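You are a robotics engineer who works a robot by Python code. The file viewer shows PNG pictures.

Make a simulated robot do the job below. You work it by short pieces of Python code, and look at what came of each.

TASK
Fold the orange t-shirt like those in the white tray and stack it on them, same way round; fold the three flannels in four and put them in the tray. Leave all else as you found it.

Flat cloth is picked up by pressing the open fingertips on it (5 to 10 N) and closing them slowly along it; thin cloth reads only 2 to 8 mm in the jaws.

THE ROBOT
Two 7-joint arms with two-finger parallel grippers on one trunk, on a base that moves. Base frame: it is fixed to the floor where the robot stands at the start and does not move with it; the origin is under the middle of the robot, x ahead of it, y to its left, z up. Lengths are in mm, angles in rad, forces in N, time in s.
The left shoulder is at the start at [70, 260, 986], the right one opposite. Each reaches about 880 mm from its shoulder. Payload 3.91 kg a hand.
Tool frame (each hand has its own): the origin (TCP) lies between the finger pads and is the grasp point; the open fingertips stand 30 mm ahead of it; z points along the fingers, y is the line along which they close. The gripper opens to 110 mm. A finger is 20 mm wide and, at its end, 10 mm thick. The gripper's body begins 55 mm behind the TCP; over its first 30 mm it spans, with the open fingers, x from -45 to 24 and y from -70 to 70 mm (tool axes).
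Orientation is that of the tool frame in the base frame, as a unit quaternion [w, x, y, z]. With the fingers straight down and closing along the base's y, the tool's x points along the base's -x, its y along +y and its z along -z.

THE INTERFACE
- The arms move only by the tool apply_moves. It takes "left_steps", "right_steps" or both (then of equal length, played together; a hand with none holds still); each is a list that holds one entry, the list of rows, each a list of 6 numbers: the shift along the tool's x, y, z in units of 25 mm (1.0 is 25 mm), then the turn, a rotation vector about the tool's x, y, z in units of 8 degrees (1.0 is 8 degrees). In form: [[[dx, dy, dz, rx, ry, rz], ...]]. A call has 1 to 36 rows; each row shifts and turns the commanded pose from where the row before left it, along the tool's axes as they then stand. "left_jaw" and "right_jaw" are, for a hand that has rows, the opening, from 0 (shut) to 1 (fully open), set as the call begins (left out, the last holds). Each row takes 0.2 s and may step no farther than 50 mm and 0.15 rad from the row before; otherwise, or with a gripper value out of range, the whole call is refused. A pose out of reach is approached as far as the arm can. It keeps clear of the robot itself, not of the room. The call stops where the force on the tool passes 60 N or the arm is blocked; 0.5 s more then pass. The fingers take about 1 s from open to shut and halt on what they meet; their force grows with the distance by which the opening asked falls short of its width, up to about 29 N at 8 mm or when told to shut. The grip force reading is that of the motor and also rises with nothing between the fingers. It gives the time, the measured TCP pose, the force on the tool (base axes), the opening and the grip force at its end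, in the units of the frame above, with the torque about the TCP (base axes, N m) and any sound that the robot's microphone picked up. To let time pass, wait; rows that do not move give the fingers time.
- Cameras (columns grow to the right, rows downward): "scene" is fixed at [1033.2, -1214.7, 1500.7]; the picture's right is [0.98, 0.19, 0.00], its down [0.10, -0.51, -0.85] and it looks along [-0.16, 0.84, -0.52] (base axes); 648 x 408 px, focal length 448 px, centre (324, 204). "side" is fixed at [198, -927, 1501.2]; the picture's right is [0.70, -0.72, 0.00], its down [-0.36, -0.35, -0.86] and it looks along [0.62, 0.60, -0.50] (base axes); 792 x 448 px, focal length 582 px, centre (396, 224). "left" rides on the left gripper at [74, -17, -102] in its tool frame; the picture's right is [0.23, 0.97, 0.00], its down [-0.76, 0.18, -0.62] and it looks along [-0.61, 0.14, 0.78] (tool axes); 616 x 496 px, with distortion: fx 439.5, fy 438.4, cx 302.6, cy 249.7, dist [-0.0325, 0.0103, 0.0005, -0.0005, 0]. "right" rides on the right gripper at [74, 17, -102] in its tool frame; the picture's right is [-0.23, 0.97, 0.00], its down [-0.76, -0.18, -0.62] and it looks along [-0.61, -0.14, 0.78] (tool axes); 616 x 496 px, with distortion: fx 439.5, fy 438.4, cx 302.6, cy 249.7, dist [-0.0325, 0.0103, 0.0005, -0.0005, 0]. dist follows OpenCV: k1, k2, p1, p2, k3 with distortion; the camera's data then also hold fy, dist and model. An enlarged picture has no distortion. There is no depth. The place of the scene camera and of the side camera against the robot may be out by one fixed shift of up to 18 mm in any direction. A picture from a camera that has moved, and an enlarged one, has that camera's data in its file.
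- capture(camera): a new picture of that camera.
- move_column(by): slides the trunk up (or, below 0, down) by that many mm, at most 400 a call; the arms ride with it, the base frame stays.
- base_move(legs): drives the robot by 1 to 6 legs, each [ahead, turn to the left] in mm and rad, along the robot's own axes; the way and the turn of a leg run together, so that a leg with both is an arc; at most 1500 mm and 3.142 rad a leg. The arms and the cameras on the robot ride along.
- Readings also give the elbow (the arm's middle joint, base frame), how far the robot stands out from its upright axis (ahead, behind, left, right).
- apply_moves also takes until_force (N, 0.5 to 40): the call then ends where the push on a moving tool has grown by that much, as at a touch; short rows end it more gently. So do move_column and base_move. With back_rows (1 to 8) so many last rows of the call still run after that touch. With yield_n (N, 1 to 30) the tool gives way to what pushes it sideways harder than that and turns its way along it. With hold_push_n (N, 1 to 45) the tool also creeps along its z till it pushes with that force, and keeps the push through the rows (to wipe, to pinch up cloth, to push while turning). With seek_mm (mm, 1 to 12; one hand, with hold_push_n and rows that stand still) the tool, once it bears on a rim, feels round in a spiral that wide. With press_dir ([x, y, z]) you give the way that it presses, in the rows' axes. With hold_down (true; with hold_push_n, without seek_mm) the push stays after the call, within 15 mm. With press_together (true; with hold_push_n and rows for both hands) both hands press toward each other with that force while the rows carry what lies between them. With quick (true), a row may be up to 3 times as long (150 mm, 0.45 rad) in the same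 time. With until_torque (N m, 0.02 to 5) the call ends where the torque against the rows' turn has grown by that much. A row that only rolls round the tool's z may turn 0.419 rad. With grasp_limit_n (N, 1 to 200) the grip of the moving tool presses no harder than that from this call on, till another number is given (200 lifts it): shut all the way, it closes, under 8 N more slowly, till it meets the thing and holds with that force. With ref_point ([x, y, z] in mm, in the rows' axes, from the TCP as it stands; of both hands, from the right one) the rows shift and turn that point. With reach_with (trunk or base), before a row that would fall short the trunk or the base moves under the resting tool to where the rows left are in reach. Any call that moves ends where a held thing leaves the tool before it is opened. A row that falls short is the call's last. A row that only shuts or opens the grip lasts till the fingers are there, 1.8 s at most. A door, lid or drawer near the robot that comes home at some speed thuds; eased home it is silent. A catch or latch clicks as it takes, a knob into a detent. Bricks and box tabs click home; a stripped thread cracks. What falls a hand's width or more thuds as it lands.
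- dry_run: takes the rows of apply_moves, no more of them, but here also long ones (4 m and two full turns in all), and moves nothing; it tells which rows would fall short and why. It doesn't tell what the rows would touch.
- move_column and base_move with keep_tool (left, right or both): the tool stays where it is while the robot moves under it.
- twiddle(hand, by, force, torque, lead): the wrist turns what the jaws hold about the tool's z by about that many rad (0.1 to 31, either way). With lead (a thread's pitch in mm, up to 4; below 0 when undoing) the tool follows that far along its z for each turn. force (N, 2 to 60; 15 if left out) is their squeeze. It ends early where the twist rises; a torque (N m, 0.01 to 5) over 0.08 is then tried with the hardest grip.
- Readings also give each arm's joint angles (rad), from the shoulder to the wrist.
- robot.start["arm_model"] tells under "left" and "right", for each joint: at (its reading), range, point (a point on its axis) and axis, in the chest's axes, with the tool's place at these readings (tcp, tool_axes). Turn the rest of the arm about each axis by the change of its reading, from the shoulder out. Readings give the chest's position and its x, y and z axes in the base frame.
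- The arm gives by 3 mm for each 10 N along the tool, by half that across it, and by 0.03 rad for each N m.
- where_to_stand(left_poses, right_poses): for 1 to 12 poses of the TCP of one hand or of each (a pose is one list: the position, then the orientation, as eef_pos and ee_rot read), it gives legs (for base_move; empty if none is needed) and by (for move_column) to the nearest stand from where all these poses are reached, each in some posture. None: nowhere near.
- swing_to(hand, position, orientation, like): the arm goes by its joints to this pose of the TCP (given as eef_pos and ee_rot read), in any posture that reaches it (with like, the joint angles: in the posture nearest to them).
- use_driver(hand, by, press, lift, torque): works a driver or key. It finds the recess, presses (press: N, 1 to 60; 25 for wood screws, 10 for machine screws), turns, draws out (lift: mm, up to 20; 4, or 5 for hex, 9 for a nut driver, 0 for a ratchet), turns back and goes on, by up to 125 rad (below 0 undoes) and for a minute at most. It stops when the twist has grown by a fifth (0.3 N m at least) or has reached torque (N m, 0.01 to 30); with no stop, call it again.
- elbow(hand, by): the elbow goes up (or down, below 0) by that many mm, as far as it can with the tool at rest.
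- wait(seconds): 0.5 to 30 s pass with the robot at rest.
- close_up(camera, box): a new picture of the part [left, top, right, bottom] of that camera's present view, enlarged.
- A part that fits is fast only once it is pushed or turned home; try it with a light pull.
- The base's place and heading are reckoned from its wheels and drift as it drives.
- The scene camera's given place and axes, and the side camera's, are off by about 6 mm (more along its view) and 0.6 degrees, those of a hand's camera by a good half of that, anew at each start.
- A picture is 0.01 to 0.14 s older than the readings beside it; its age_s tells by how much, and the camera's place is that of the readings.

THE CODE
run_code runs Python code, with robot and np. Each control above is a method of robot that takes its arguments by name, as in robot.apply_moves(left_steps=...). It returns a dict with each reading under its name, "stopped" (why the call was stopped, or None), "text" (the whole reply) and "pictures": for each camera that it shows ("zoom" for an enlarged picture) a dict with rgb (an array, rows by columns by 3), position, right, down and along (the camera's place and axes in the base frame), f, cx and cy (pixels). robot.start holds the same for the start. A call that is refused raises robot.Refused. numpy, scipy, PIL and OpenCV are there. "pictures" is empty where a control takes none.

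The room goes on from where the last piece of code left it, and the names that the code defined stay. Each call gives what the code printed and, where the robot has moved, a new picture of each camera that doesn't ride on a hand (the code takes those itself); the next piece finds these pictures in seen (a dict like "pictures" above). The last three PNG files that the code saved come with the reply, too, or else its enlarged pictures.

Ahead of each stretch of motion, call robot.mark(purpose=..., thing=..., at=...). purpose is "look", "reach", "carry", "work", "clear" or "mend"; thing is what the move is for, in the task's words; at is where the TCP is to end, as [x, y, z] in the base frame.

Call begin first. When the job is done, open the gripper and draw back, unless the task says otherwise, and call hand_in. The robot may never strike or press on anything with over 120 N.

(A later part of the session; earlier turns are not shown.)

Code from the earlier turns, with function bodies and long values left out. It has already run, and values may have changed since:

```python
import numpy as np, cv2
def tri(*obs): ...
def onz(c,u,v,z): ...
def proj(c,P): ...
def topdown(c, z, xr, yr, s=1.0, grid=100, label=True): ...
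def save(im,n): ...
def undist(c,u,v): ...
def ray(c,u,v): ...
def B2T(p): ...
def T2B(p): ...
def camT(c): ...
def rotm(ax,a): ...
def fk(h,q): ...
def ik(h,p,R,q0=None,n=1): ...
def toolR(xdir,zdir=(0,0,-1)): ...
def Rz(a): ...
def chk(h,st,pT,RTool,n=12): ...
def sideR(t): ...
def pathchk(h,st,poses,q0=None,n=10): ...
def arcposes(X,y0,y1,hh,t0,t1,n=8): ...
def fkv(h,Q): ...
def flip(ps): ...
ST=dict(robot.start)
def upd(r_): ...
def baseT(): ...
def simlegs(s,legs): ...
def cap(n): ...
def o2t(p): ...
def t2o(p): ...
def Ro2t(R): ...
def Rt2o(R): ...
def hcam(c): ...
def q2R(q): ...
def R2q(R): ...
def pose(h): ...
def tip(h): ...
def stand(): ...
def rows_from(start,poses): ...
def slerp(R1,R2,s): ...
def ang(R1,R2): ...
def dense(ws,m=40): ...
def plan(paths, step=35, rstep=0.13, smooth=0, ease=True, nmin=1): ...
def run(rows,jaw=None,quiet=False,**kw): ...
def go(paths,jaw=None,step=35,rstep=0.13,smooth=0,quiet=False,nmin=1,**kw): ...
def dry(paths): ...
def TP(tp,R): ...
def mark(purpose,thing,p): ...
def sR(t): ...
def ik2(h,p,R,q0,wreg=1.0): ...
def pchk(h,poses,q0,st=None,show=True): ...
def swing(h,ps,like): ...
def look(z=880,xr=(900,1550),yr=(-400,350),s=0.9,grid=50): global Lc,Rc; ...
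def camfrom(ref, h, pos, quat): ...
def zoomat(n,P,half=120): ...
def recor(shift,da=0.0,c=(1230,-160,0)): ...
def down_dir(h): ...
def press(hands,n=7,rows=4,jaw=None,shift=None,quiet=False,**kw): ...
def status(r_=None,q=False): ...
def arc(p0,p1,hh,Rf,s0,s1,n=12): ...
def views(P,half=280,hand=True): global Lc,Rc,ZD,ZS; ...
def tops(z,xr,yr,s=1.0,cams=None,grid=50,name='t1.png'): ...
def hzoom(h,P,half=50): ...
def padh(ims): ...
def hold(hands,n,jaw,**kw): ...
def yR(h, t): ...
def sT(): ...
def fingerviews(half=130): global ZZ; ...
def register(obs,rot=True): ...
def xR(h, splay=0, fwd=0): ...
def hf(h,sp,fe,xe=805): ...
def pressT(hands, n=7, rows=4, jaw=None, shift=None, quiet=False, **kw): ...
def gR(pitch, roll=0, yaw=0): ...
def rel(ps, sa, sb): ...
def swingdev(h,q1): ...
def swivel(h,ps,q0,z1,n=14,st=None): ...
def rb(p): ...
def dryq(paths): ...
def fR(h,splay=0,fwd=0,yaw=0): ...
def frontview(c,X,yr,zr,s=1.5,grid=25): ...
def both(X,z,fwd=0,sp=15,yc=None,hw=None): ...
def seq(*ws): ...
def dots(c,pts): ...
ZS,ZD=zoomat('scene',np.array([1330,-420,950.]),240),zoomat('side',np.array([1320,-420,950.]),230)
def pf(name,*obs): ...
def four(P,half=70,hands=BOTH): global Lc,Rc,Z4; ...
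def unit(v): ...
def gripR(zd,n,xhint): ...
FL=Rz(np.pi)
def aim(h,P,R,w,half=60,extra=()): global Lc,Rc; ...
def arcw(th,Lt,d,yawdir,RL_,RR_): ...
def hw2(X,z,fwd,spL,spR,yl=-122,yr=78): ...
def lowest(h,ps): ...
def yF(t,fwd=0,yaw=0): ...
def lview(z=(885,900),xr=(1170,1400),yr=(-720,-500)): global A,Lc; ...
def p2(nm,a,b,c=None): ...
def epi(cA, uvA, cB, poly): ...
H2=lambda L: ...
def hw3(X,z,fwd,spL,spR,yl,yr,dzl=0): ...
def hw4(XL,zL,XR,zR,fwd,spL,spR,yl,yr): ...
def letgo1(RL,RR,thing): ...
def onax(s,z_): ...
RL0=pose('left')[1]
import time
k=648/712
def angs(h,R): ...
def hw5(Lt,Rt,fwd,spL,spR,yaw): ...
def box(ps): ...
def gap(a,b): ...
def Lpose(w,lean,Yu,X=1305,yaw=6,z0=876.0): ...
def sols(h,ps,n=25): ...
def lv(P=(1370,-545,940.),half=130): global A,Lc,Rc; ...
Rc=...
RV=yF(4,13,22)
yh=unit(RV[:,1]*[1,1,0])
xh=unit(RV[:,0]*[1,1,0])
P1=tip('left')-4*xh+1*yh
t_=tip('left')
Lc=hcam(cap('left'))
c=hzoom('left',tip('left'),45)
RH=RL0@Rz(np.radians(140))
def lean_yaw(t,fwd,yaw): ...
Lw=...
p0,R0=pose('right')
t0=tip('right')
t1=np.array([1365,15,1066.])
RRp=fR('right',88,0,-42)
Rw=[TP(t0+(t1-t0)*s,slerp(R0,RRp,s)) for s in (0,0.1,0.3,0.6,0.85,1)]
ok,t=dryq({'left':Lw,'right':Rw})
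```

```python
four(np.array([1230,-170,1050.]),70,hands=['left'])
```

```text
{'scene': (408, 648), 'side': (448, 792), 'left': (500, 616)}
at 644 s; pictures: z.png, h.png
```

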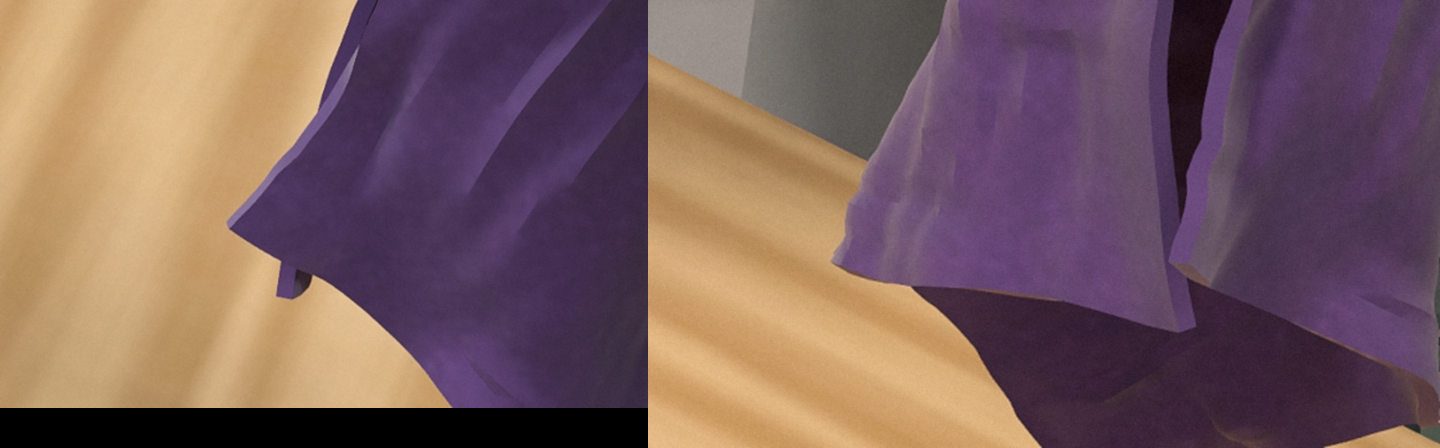

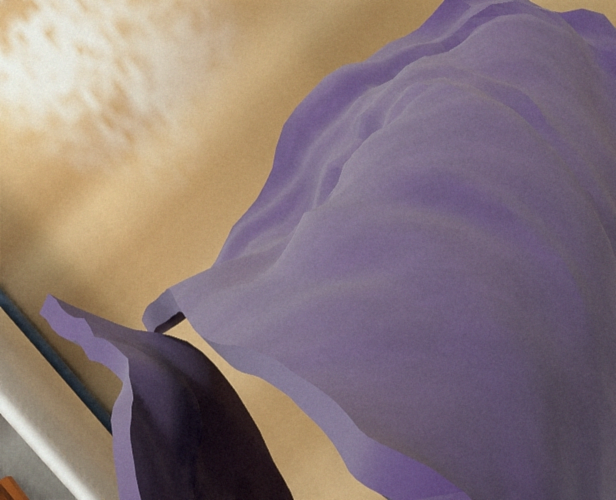

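```python
s_,d_,l_=Z4['scene'],Z4['side'],Z4['left']
V2=pf('V2',(s_,229,226),(d_,1174-648,262),(l_,47,300))
V4=pf('V4',(s_,286,297),(d_,1187-648,329),(l_,150,325))
v2S=[(229,226),(270,180),(310,135),(340,90),(357,50)]
v2D=[(526,262),(545,220),(560,160),(568,90),(580,35),(592,0)]
for uv in v2S[1:]: print('V2 top',epi(s_,uv,d_,v2D)[:2])
v2bS=[(229,226),(270,252),(320,278),(370,315),(415,355),(452,405)];v2bD=[(526,262),(560,285),(620,310),(680,340),(740,365),(785,395),(780,428)]
for uv in v2bS[1:]: print('V2 bot',epi(s_,uv,d_,v2bD)[:2])
v4D=[(539,329),(528,270),(517,200),(510,120),(512,50),(517,0)];v4L=[(150,325),(170,297),(200,325),(235,355),(290,385),(340,435),(380,480)]
for uv in v4D[1:]: print('V4 top',epi(d_,uv,l_,v4L)[:2])
v4bD=[(539,329),(470,315),(410,300),(330,292),(260,284),(186,263)];v4bL=[(150,325),(160,295),(212,268),(235,225),(272,165),(285,120),(330,75),(380,48),(440,5)]
for uv in v4bD[1:]: print('V4 bot',epi(d_,uv,l_,v4bL)[:2])
```

```text
V2 [1211. -219. 1066.] [3.0, 1.7, 3.5]
V4 [1227. -212. 1044.] [3.0, 2.5, 3.8]
V2 top (array([1222., -216., 1082.]), 0.1)
V2 top (array([1229., -210., 1093.]), 0.0)
V2 top (array([1233., -206., 1106.]), 0.0)
V2 top (array([1235., -205., 1115.]), 1.7)
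V2 bot (array([1224., -212., 1058.]), 0.0)
V2 bot (array([1237., -207., 1050.]), 0.0)
V2 bot (array([1251., -206., 1042.]), 0.0)
V2 bot (array([1264., -208., 1036.]), 0.0)
V2 bot (array([1275., -216., 1029.]), 0.0)
V4 top (array([1239., -200., 1048.]), 0.0)
V4 top (array([1235., -197., 1065.]), 0.0)
V4 top (array([1224., -200., 1087.]), 0.0)
V4 top (array([1232., -191., 1098.]), 0.0)
V4 top (array([1234., -188., 1108.]), 0.0)
V4 bot (array([1221., -201., 1043.]), 0.1)
V4 bot (array([1221., -186., 1040.]), 0.1)
V4 bot (array([1215., -168., 1036.]), 0.0)
V4 bot (array([1211., -152., 1032.]), 0.1)
V4 bot (array([1215., -127., 1026.]), 0.1)
at 644 s; pictures: none, as the robot has not moved
```

```python
RLn=pose('left')[1];Lt0=tip('left');Lt1=np.array([1230,-168,1262.])
tilt=lambda s: rotm((0,1,0),np.radians(4*s))
p0,R0=pose('right');t0=tip('right');t1=np.array([1338,-42,1072.]);RRp=fR('right',90,0,-54)
ws=[{'left':TP(Lt0+(Lt1-Lt0)*s,tilt(s)@RLn@Rz(np.radians(-190*s))),'right':TP(t0+(t1-t0)*s,slerp(R0,RRp,s))} for s in (0.2,0.4,0.6,0.8,1)]
pchk('left',[w['left'] for w in ws],ST['left_joint angles']);pchk('right',[w['right'] for w in ws][-2:],ST['right_joint angles'])
ok,t=dryq(seq(*ws));print(t)
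if ok:
    mark('reach','purple flannel, second corner',ws[-1]['right'][0])
    go(seq(*ws),jaw={'right':30},rstep=0.11)
    time.sleep(2)
    views(np.array([1245,-140,1080.]),200)
```

```text
left [1268 -163 1294] 0.1 [ 2.43 -0.29 -2.3   0.93 -1.04  1.13 -0.47] elbow [1533 -335 1485]
left [1260 -165 1294] 0.1 [ 2.42 -0.29 -2.31  0.91 -1.04  1.12  0.17] elbow [1530 -333 1482]
left [1252 -167 1293] 0.1 [ 2.41 -0.3  -2.33  0.88 -1.04  1.12  0.82] elbow [1527 -332 1478]
left [1244 -169 1292] 0.1 [ 2.4  -0.3  -2.35  0.85 -1.03  1.12  1.47] elbow [1524 -330 1474]
left [1236 -171 1291] 0.1 [ 2.38 -0.31 -2.36  0.83 -1.03  1.12  2.12] elbow [1521 -328 1470]
right [1367  -12 1071] 0.0 [ 0.66  1.11 -1.23  2.42  0.4  -0.45  0.87] elbow [1649  382 1079]
right [1362  -24 1072] 0.0 [ 0.51  1.   -1.03  2.42  0.32 -0.54  0.81] elbow [1653  362 1038]
left hand would fall short: row 3, 4, 5 (row 3: the arm would meet the robot's body; short by 3.0 mm and 0.209 rad; another posture of the arm reaches the last pose; with reach_with the robot looks for a place from which the rows are in reach)
at 646 s; pictures: scene, side
```

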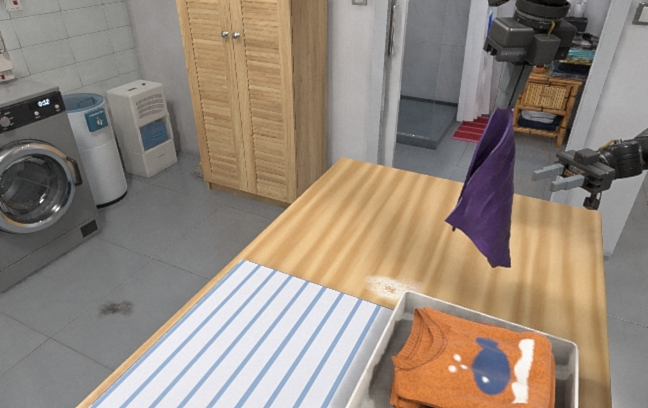

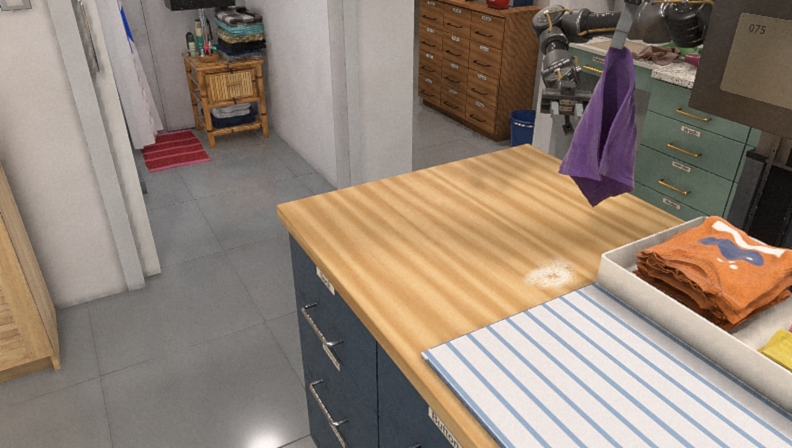

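```python
for fw,sp,Lt1 in ((12,6,[1228,-168,1255]),(16,8,[1225,-165,1255]),(12,4,[1230,-185,1255])):
    tilt=lambda s: rotm((0,1,0),np.radians(fw*s))@rotm((1,0,0),np.radians(sp*s))
    ws=[{'left':TP(Lt0+(np.array(Lt1)-Lt0)*s,tilt(min(1,1.5*s))@RLn@Rz(np.radians(-190*s))),'right':TP(t0+(t1-t0)*s,slerp(R0,RRp,s))} for s in (0.2,0.4,0.6,0.8,1)]
    pchk('left',[ws[-1]['left']],[2.4,-0.3,-2.3,0.9,-1,1.1,2.1]);print(fw,sp,dryq(seq(*ws)))
```

```text
left [1238 -174 1283] 0.0 [ 2.37 -0.09 -2.05  1.15 -1.02  0.68  2.24] elbow [1509 -403 1486]
12 6 (True, 'every row is in reach')
left [1237 -172 1282] 0.0 [ 2.35 -0.03 -1.97  1.23 -1.02  0.53  2.27] elbow [1503 -423 1484]
16 8 (True, 'every row is in reach')
left [1240 -190 1283] 0.0 [ 2.39 -0.07 -2.08  1.18 -1.02  0.69  2.24] elbow [1514 -409 1492]
12 4 (True, 'every row is in reach')
at 646 s; pictures: scene, side
```

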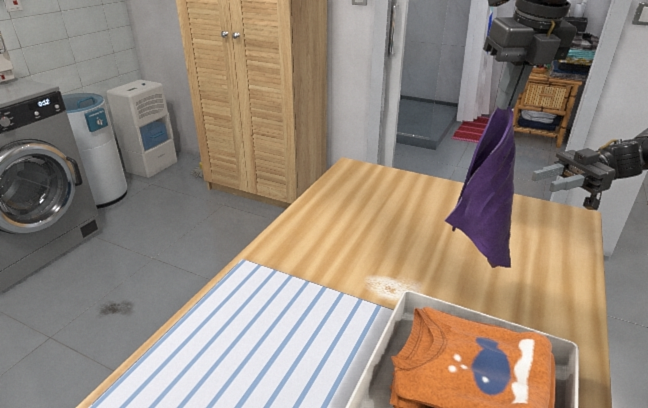

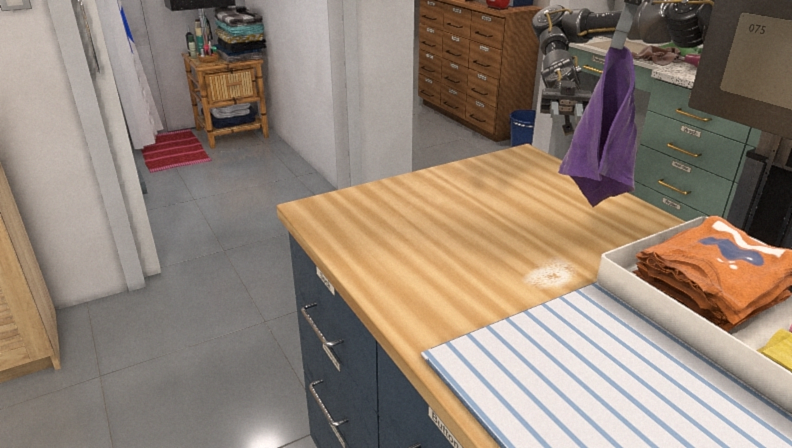

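```python
fw,sp,Lt1=12,6,[1228,-168,1258];t1=np.array([1325,-30,1070.]);RRp=fR('right',90,0,-50)
ws=[{'left':TP(Lt0+(np.array(Lt1)-Lt0)*s,tilt(min(1,1.5*s))@RLn@Rz(np.radians(-190*s))),'right':TP(t0+(t1-t0)*s,slerp(R0,RRp,s))} for s in (0.2,0.4,0.6,0.8,1)]
ok,t=dryq(seq(*ws));print(t)
if ok:
    mark('reach','purple flannel, second corner',ws[-1]['right'][0])
    go(seq(*ws),jaw={'right':30},rstep=0.11)
    time.sleep(2)
    views(np.array([1245,-140,1080.]),200)
print(o2t(ST['right_elbow']) if 'right_elbow' in ST else [k for k in ST if 'elbow' in k])
```

```text
every row is in reach
l tip [1228.  -167.9 1257.6] F [ 0.9 -0.8 -0.5] w 2.6 gf 28.8 q [2.3, -0.1, -1.9, 1.1, -1.2, 0.6, 2.1]
r tip [1325.   -29.8 1069.3] F [0.1 0.4 0.5] w 30.0 gf 0.1 q [0.9, 1.1, -1.4, 2.3, 0.4, -0.4, 0.9]
t 652.5 stopped None
[1627.51623502  383.90108286 1105.        ]
at 655 s; pictures: scene, side, z.png, h.png
```

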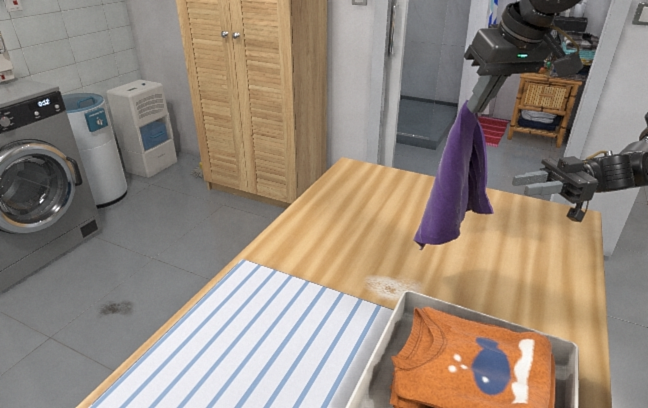

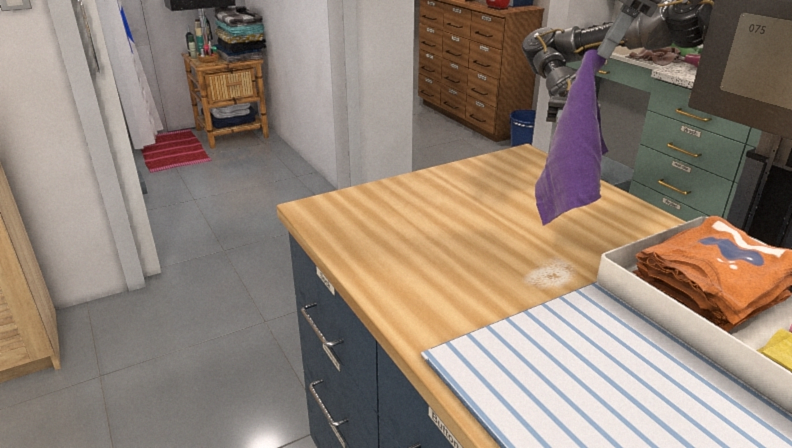

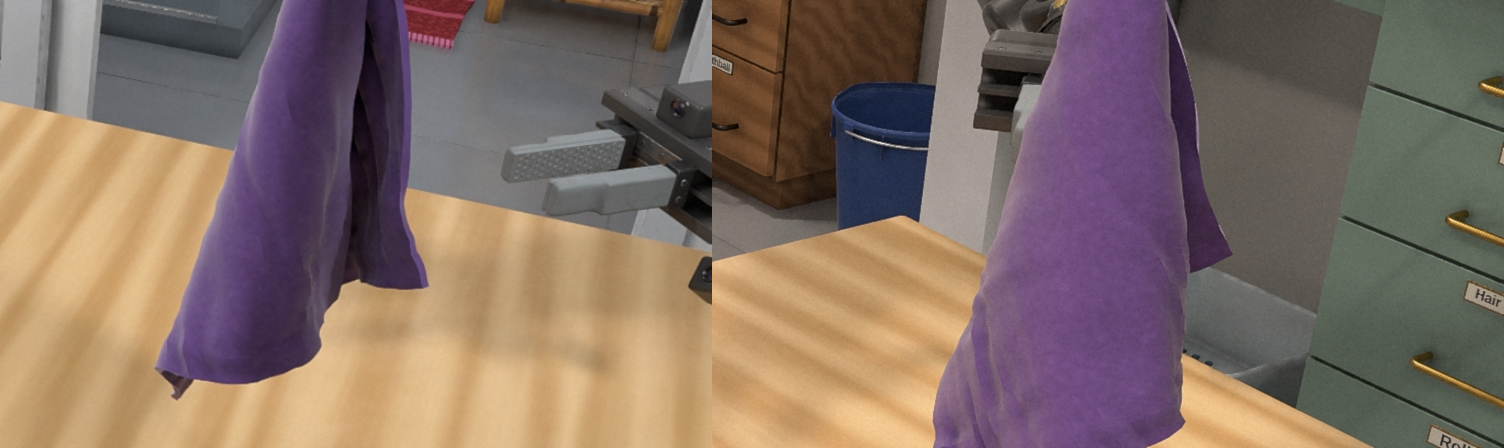

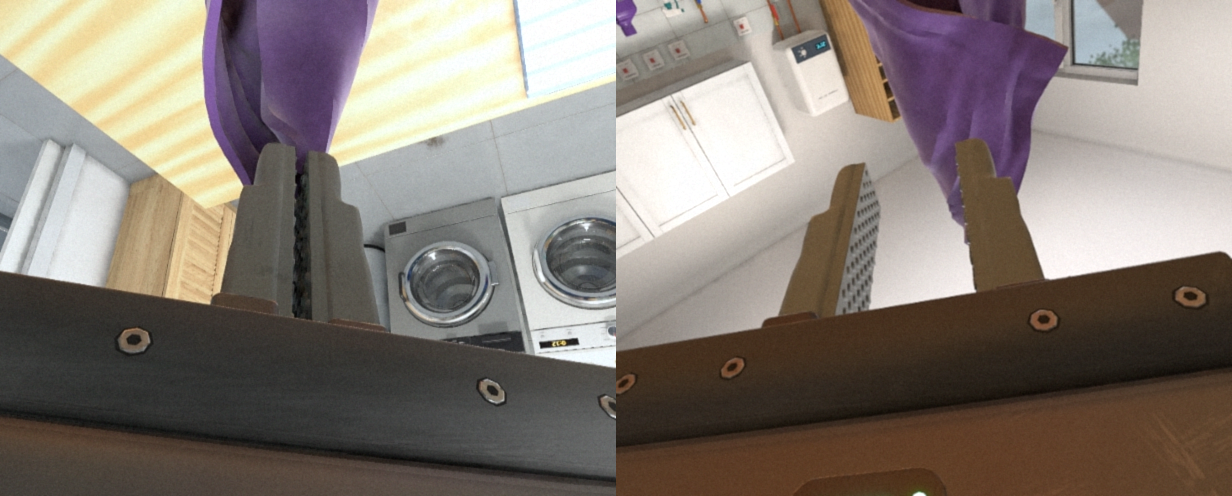

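```python
Vc=pf('V2',(ZS,426*k,286*k),(ZD,1231-712,255),(Rc,1066-616,47))
four(Vc+[-15,0,5],60,hands=['right'])
```

```text
V2 [1286. -177. 1073.] [2.0, 4.7, 5.0]
{'scene': (408, 648), 'side': (448, 792), 'right': (500, 616)}
at 657 s; pictures: z.png, h.png
```

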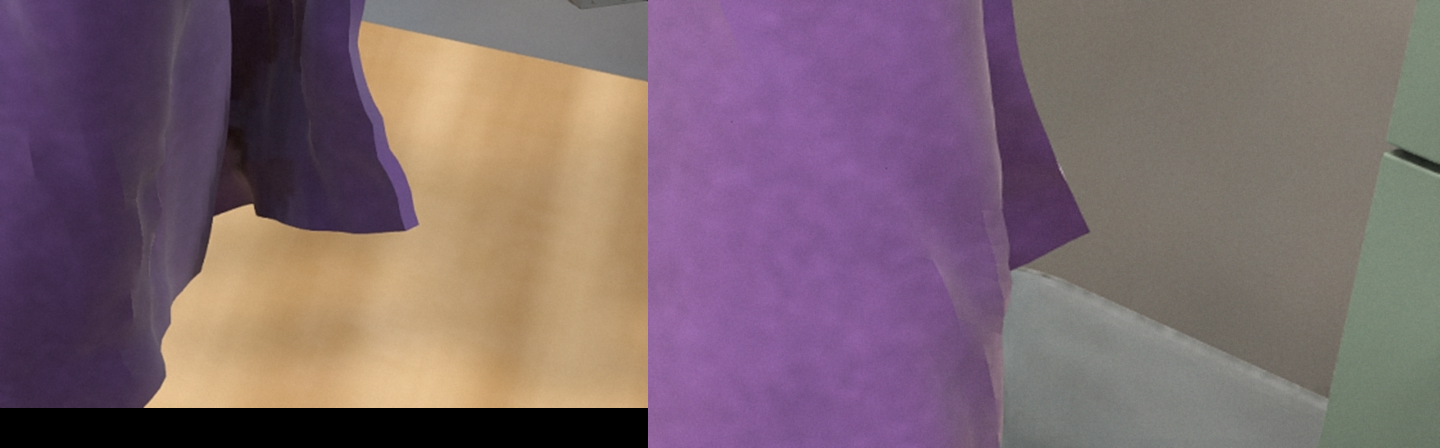

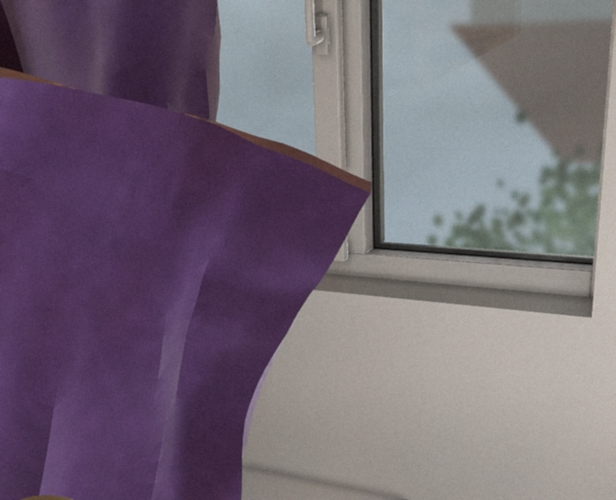

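```python
s_,d_,r_=Z4['scene'],Z4['side'],Z4['right']
Vc=pf('V2',(s_,411,228),(d_,1089-648,232),(r_,371,188));pf('V2 sd',(s_,411,228),(d_,1089-648,232));pf('V2 sr',(s_,411,228),(r_,371,188))
botR=[(371,188),(300,157),(220,126),(140,105),(60,85),(0,72)]
for uv in [(380,233),(350,233),(310,230),(280,222),(257,215)]: print('bot',epi(s_,uv,r_,botR)[:2])
topD=[(441,232),(415,175),(395,125),(378,70),(366,0)]
for uv in [(402,175),(380,140),(372,105),(358,60),(360,5)]: print('top',epi(s_,uv,d_,topD)[:2])
```

```text
V2 [1289. -171. 1072.] [1.6, 2.8, 1.7]
V2 sd [1290. -172. 1072.] [2.1, 2.1]
V2 sr [1290. -168. 1072.] [0.1, 0.1]
bot (array([1283., -162., 1066.]), 0.5)
bot (array([1278., -181., 1075.]), 0.5)
bot (array([1269., -180., 1072.]), 0.0)
bot (array([1260., -149., 1054.]), 0.0)
bot (array([1254., -136., 1047.]), 0.0)
top (array([1285., -166., 1084.]), 0.0)
top (array([1279., -166., 1092.]), 0.0)
top (array([1276., -165., 1099.]), 0.1)
top (array([1271., -165., 1110.]), 0.1)
top (array([1268., -163., 1119.]), 2.7)
at 657 s; pictures: none, as the robot has not moved
```

```python
print(np.round(ST['left_joint angles'],2),ST["left joints allow a turn about the tool's z of"])
RLn=pose('left')[1];Lt0=tip('left');Lt1=np.array([1228,-145,1256.])
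p0,R0=pose('right');t0=tip('right');t1=np.array([1322,-62,1076.]);RRp=fR('right',90,0,-58)
ws=[{'left':TP(Lt0+(Lt1-Lt0)*s,RLn@Rz(np.radians(-44*s))),'right':TP(t0+(t1-t0)*s,slerp(R0,RRp,s))} for s in (0.5,1)]
pchk('left',[w['left'] for w in ws],ST['left_joint angles']);pchk('right',[w['right'] for w in ws],ST['right_joint angles'])
ok,t=dryq(seq(*ws));print(t)
if ok:
    go(seq(*ws),rstep=0.08)
    time.sleep(2)
    four(np.array([1262,-112,1072.]),65,hands=['right'])
print(o2t(ST['right_elbow']))
```

```text
[ 2.3  -0.08 -1.89  1.07 -1.22  0.58  2.11] [5.76, -1.047]
left [1238 -163 1284] 0.0 [ 2.36 -0.12 -2.03  1.1  -1.06  0.68  2.6 ] elbow [1507 -391 1481]
left [1238 -151 1284] 0.0 [ 2.29 -0.15 -1.89  0.98 -1.24  0.6   2.86] elbow [1496 -378 1464]
right [1348  -28 1073] 0.0 [ 0.72  1.02 -1.28  2.39  0.44 -0.53  0.83] elbow [1623  364 1066]
right [1347  -46 1076] 0.0 [ 0.52  0.87 -1.02  2.42  0.37 -0.68  0.69] elbow [1630  328 1006]
every row is in reach
l tip [1227.2 -144.9 1256.6] F [ 0.4 -0.3  0. ] w 2.6 gf 29.1 q [2.3, -0.2, -1.8, 0.9, -1.3, 0.5, 2.8]
r tip [1321.5  -61.3 1076.7] F [0.3 0.3 0.5] w 30.0 gf 0.1 q [0.8, 0.9, -1.4, 2.4, 0.6, -0.7, 0.6]
t 661.4 stopped None
{'scene': (408, 648), 'side': (448, 792), 'right': (500, 616)}
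[1596.65264633  338.90731782 1047.        ]
at 663 s; pictures: scene, side, z.png, h.png
```

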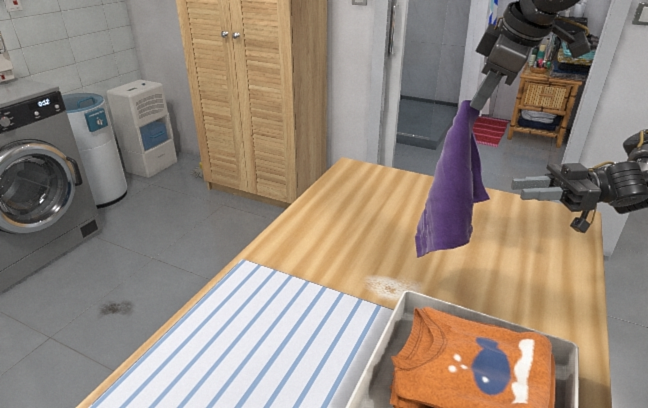

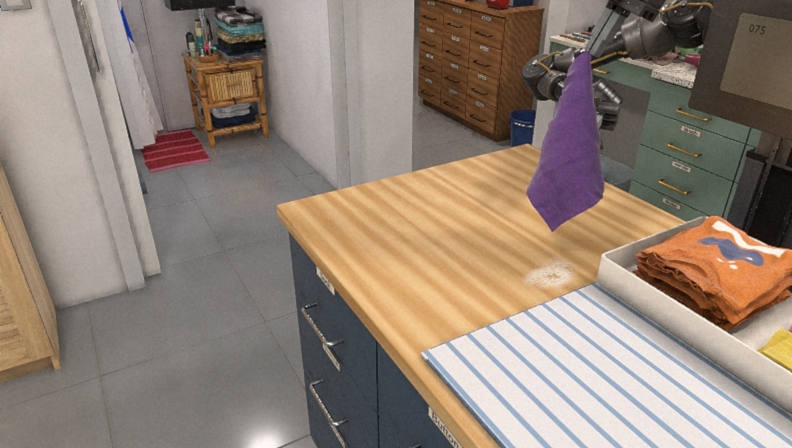

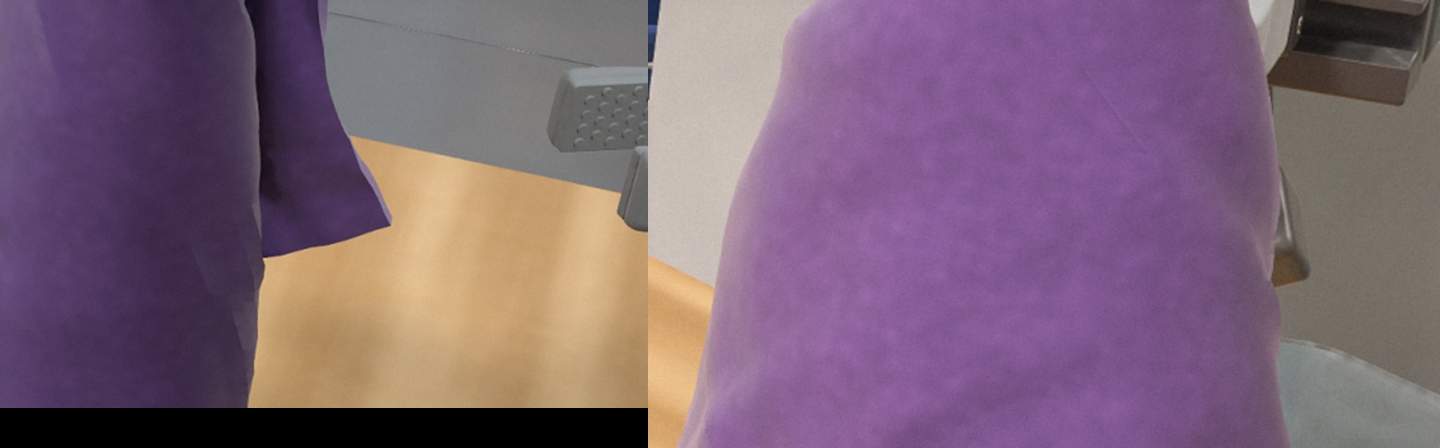

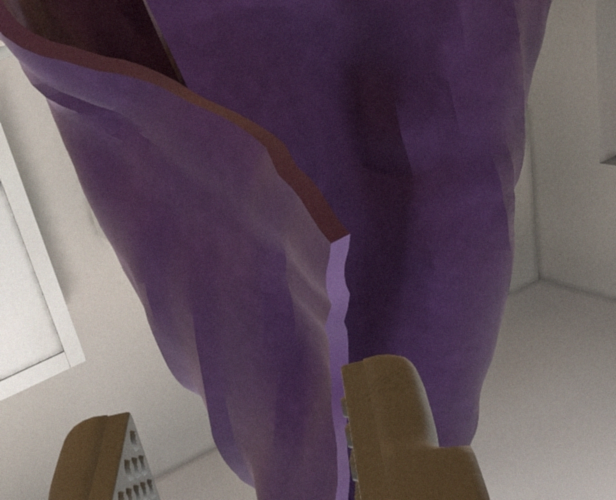

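```python
s_,r_=Z4['scene'],Z4['right']
Vc=pf('V2',(s_,391,225),(r_,340,238))
botR=[(340,238),(305,190),(270,148),(225,118),(170,88),(100,65),(40,50),(0,15)]
for uv in [(360,236),(330,245),(300,251),(268,257)]: print('bot',epi(s_,uv,r_,botR)[:2])
topR=[(340,238),(337,285),(338,330),(341,400),(343,495)]
for uv in [(372,180),(350,140),(335,100),(325,60)]: print('top',epi(s_,uv,r_,topR)[:2])
```

```text
V2 [1278. -110. 1070.] [0.4, 0.4]
bot (array([1272., -109., 1064.]), 0.1)
bot (array([1265., -109., 1060.]), 0.0)
bot (array([1258., -110., 1057.]), 0.0)
bot (array([1251., -107., 1051.]), 0.0)
top (array([1272., -111., 1081.]), 0.1)
top (array([1265., -113., 1092.]), 0.1)
top (array([1260., -115., 1102.]), 0.1)
top (array([1255., -116., 1113.]), 0.2)
at 663 s; pictures: none, as the robot has not moved
```

```python
RRg=fR('right',90,0,-61);G=np.array([1258,-115,1076.])
w=[TP(G-48*RRg[:,2],RRg),TP(G,RRg)]
pchk('right',w,ST['right_joint angles'])
ok,t=dryq({'right':w});print(t)
if ok:
    mark('reach','purple flannel, second corner',w[-1][0])
    go({'right':w},jaw=34,step=16,smooth=3)
    four(G,55,hands=['right'])
print(o2t(ST['right_elbow']))
```

```text
right [1326  -77 1076] 0.0 [ 0.67  0.74 -1.22  2.36  0.59 -0.78  0.54] elbow [1584  291  999]
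right [1284 -100 1076] 0.0 [ 0.84  0.69 -1.34  2.22  0.57 -0.77  0.68] elbow [1541  275 1024]
every row is in reach
l tip [1227.3 -144.8 1256.6] F [ 0.8 -0.4 -0.1] w 2.6 gf 28.8 q [2.3, -0.2, -1.8, 0.9, -1.3, 0.5, 2.8]
r tip [1257.9 -115.  1076.3] F [-0.   0.5  0.9] w 34.0 gf 0.1 q [0.9, 0.7, -1.4, 2.2, 0.6, -0.8, 0.7]
t 664.8 stopped None
{'scene': (408, 648), 'side': (448, 792), 'right': (500, 616)}
[1537.48686121  275.36670191 1030.        ]
at 665 s; pictures: scene, side, z.png, h.png
```

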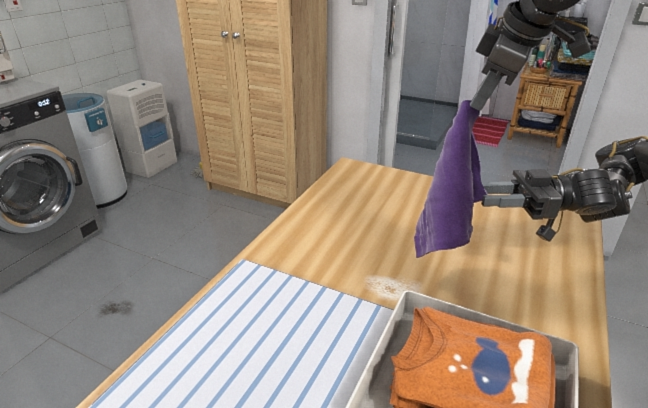

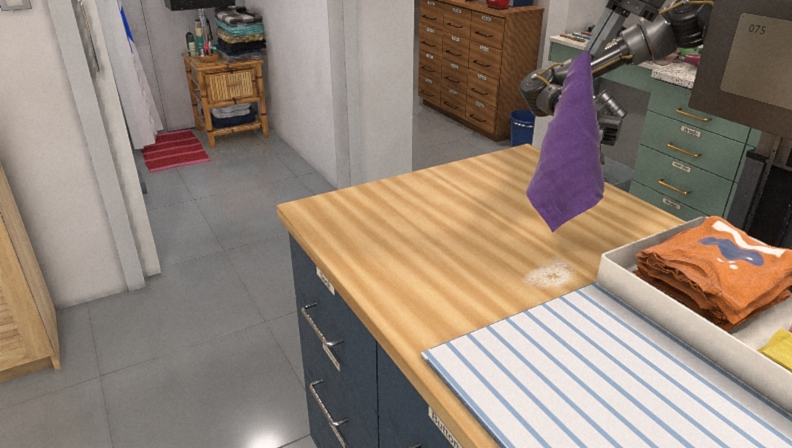

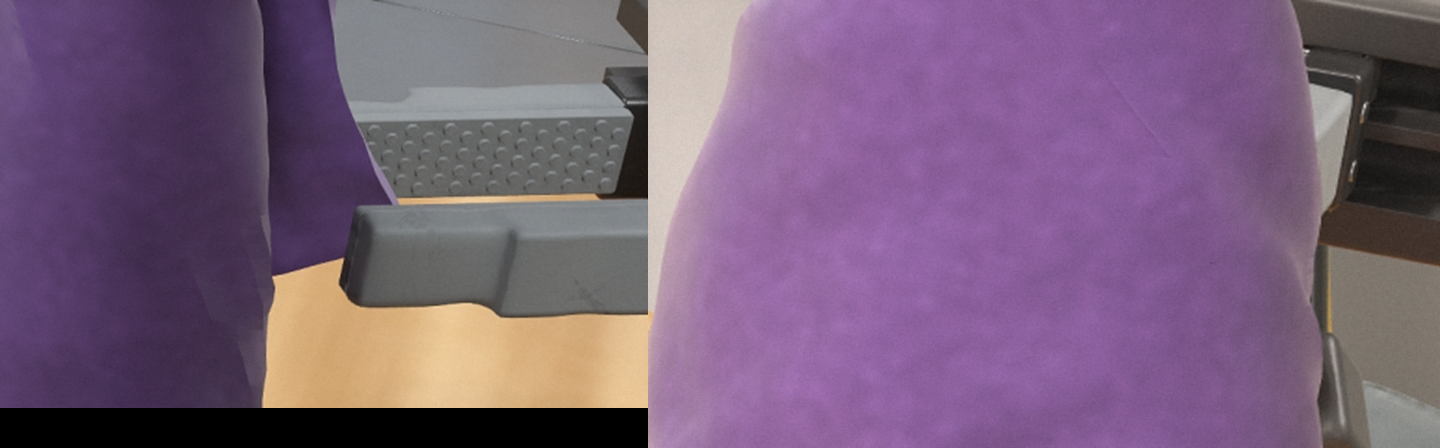

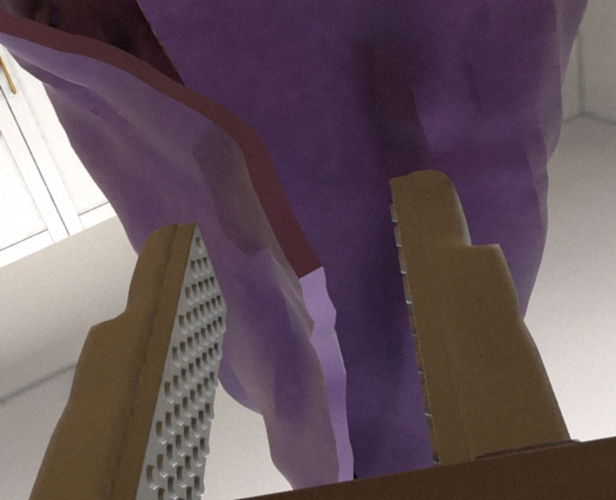

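```python
hold(['right'],1,0)
FLIP=np.eye(3)
RLs=fR('left',50,0);RRs=fR('right',34,0);RLa=pose('left')[1];RRa=pose('right')[1]
ws=[arcw(34,[1255,-143,1246],188,20,slerp(RLa,RLs,0.4),slerp(RRa,RRs,0.3)),
    arcw(63,[1297,-135,1218],193,5,slerp(RLa,RLs,0.75),slerp(RRa,RRs,0.65)),
    arcw(90,[1335,-128,1160],198,0,RLs,RRs)]
pchk('right',[w['right'] for w in ws],ST['right_joint angles']);pchk('left',[w['left'] for w in ws],ST['left_joint angles'])
ok,t=dryq(seq(*ws));print(t)
if ok and ST['right_gripper_width']>1.5:
    mark('work','purple flannel',ws[-1]['right'][0])
    go(seq(*ws),jaw=0,step=22,rstep=0.1,smooth=3)
    time.sleep(1.5)
    views(np.array([1335,-25,1030.]),290)
```

```text
l tip [1227.1 -144.8 1256.5] F [ 0.8 -0.6  0. ] w 2.6 gf 28.9 q [2.3, -0.2, -1.8, 0.9, -1.3, 0.5, 2.8]
r tip [1257.6 -114.8 1075.9] F [0.1 0.3 0.5] w 3.0 gf 29.2 q [0.9, 0.7, -1.4, 2.2, 0.6, -0.8, 0.7]
t 665.6 stopped None | left_mean force: [0.53, -0.68, -0.03] / right_mean force: [0.16, 0.36, 0.53]
right [1311  -24 1098] 0.0 [ 1.28  1.1  -1.42  2.28 -0.23 -0.42  1.39] elbow [1583  379 1173]
right [1323   58 1148] 0.0 [ 1.66  1.17 -1.38  2.03 -0.85  0.3   1.39] elbow [1602  394 1249]
right [1335   87 1185] 0.0 [ 2.29  0.9  -2.07  1.75 -1.02  0.81  1.08] elbow [1574  337 1384]
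left [1265 -158 1270] 0.0 [ 2.18  0.17 -1.68  1.46 -0.99  0.34  2.53] elbow [1468 -498 1440]
left [1302 -156 1239] 0.0 [ 2.06  0.33 -1.66  1.67 -0.74  0.33  2.09] elbow [1455 -556 1398]
left [1335 -151 1179] 0.0 [ 1.93  0.38 -1.71  1.77 -0.57  0.35  1.71] elbow [1440 -575 1350]
every row is in reach
l tip [1334.8 -128.4 1159.9] F [1.3 0.2 0.4] w 2.6 gf 28.8 q [1.9, 0.4, -1.7, 1.8, -0.6, 0.3, 1.7]
r tip [1335.1   69.3 1160.5] F [-0.  -0.2 -0.1] w 3.0 gf 29.2 q [2.1, 0.9, -1.7, 1.7, -1.3, 0.7, 1.0]
t 670.0 stopped None
at 672 s; pictures: scene, side, z.png, h.png
```

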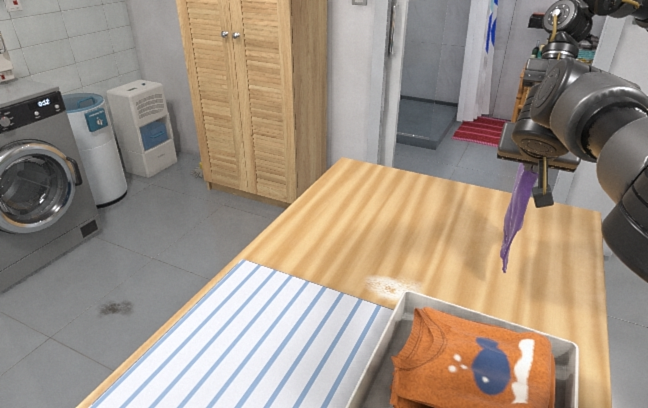

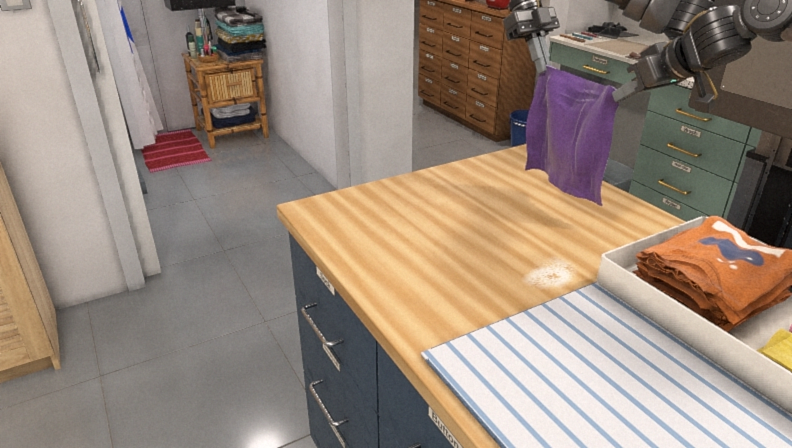

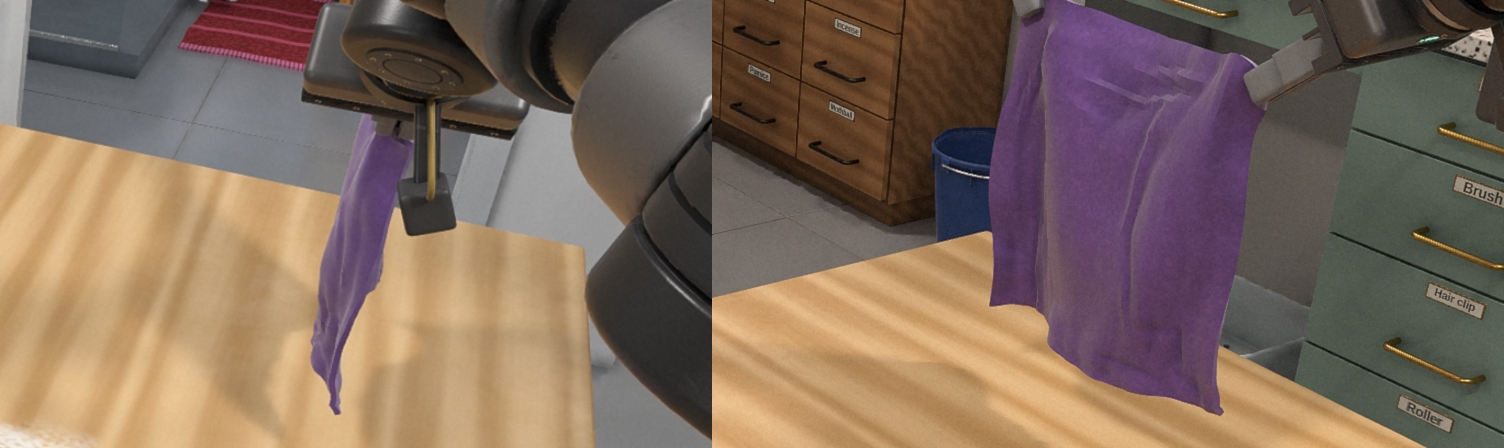

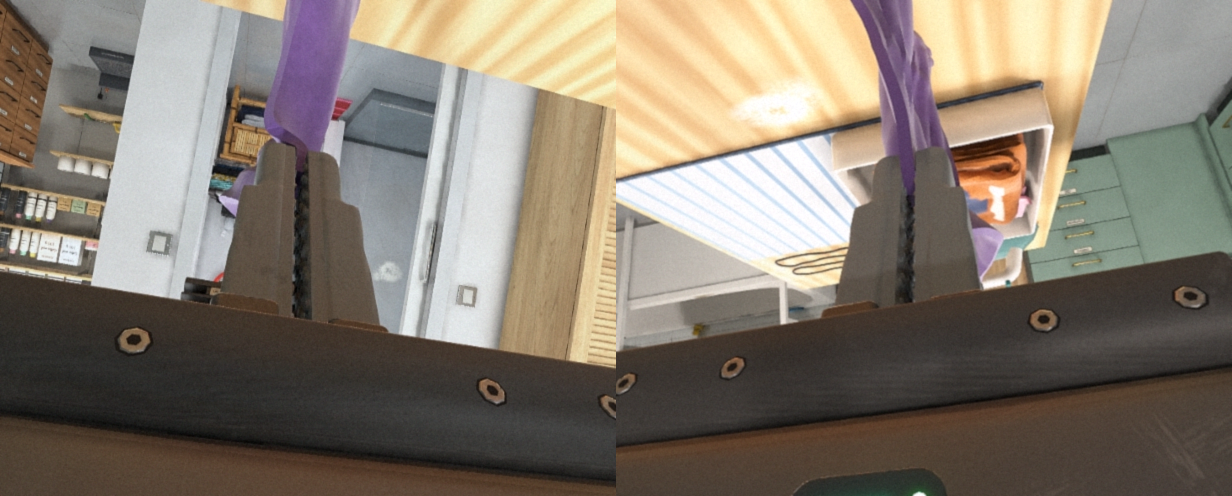

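```python
c1=pf('lowL',(ZS,338*k,413*k),(ZD,1220-712,414))
def onX(c,u,v,X):
    o,d=ray(c,u,v);return o+d*(X-o[0])/d[0]
print('lowR',[onX(ZD,991-712,305,X).round() for X in (1300,1315,1330)])
print('lowR Lcam?');
print('bottom mid',[onX(ZD,u-712,v,1330).round() for u,v in ((1050,345),(1100,375),(1160,392))])
A=zoomat('side',np.array([1335,-30,1150.]),130);B_=zoomat('scene',np.array([1330,0,960.]),130)
save(padh([A['rgb'],B_['rgb']]),'z.png')
```

```text
lowL [1344. -140.  934.] [3.0, 3.0]
lowR [array([1300.,   42.,  950.]), array([1315.,   57.,  940.]), array([1330.,   73.,  931.])]
lowR Lcam?
bottom mid [array([1330.,    7.,  924.]), array([1330.,  -45.,  922.]), array([1330., -100.,  933.])]
at 674 s; pictures: z.png
```

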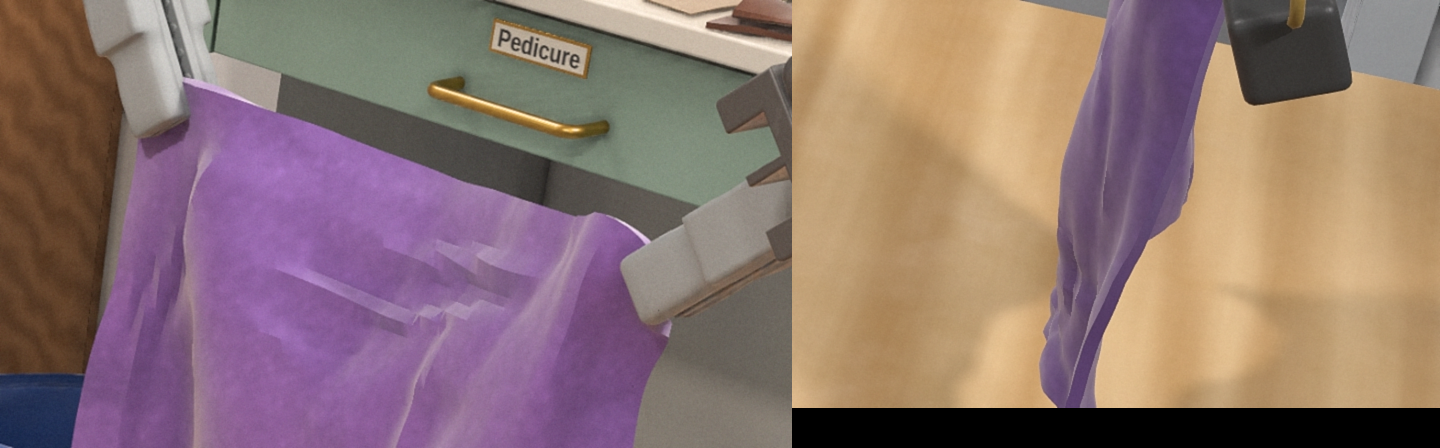

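```python
zc=1107;yl,yr=-120,91
W=[(1378,zc+16,0,40,34),(1341,zc-6,-2,38,34),(1301,zc-23,-4,38,34),(1256,zc-60,-8,38,34),(1210,zc-96,-6,37,33),(1222,zc-115,8,35,32),(1260,zc-143,22,31,30),(1288,940,30,28,28)]
ws=[hw3(*w_,yl,yr) for w_ in W]
print([box(w_['left']).min(0).round()[1:] for w_ in ws[-3:]],[lowest('left',w_['left']) for w_ in ws[-3:]])
ok,t=dryq(seq(*ws));print(t)
if ok:
    mark('work','purple flannel',ws[-1]['right'][0])
    go(seq(*ws),step=18,rstep=0.1,smooth=3)
    views(np.array([1280,-15,900.]),200)
```

```text
[array([-284.,  990.]), array([-279.,  958.]), array([-274.,  932.])] [(array([1299., -188., 1038.]), np.float64(-274.0)), (array([1348., -184.,  994.]), np.float64(-269.0)), (array([1381., -181.,  960.]), np.float64(-266.0))]
every row is in reach
l tip [1288.  -121.2  940.3] F [ 1.5 -0.6  1. ] w 2.6 gf 29.5 q [1.8, 0.1, -2.1, 1.8, -0.6, -0.4, 1.5]
r tip [1288.7   89.3  940.2] F [-0.2  0.1  0.3] w 2.6 gf 29.2 q [1.6, 1.1, -1.8, 2.0, -0.7, -0.1, 0.6]
t 678.8 stopped None
at 679 s; pictures: scene, side, z.png, h.png
```

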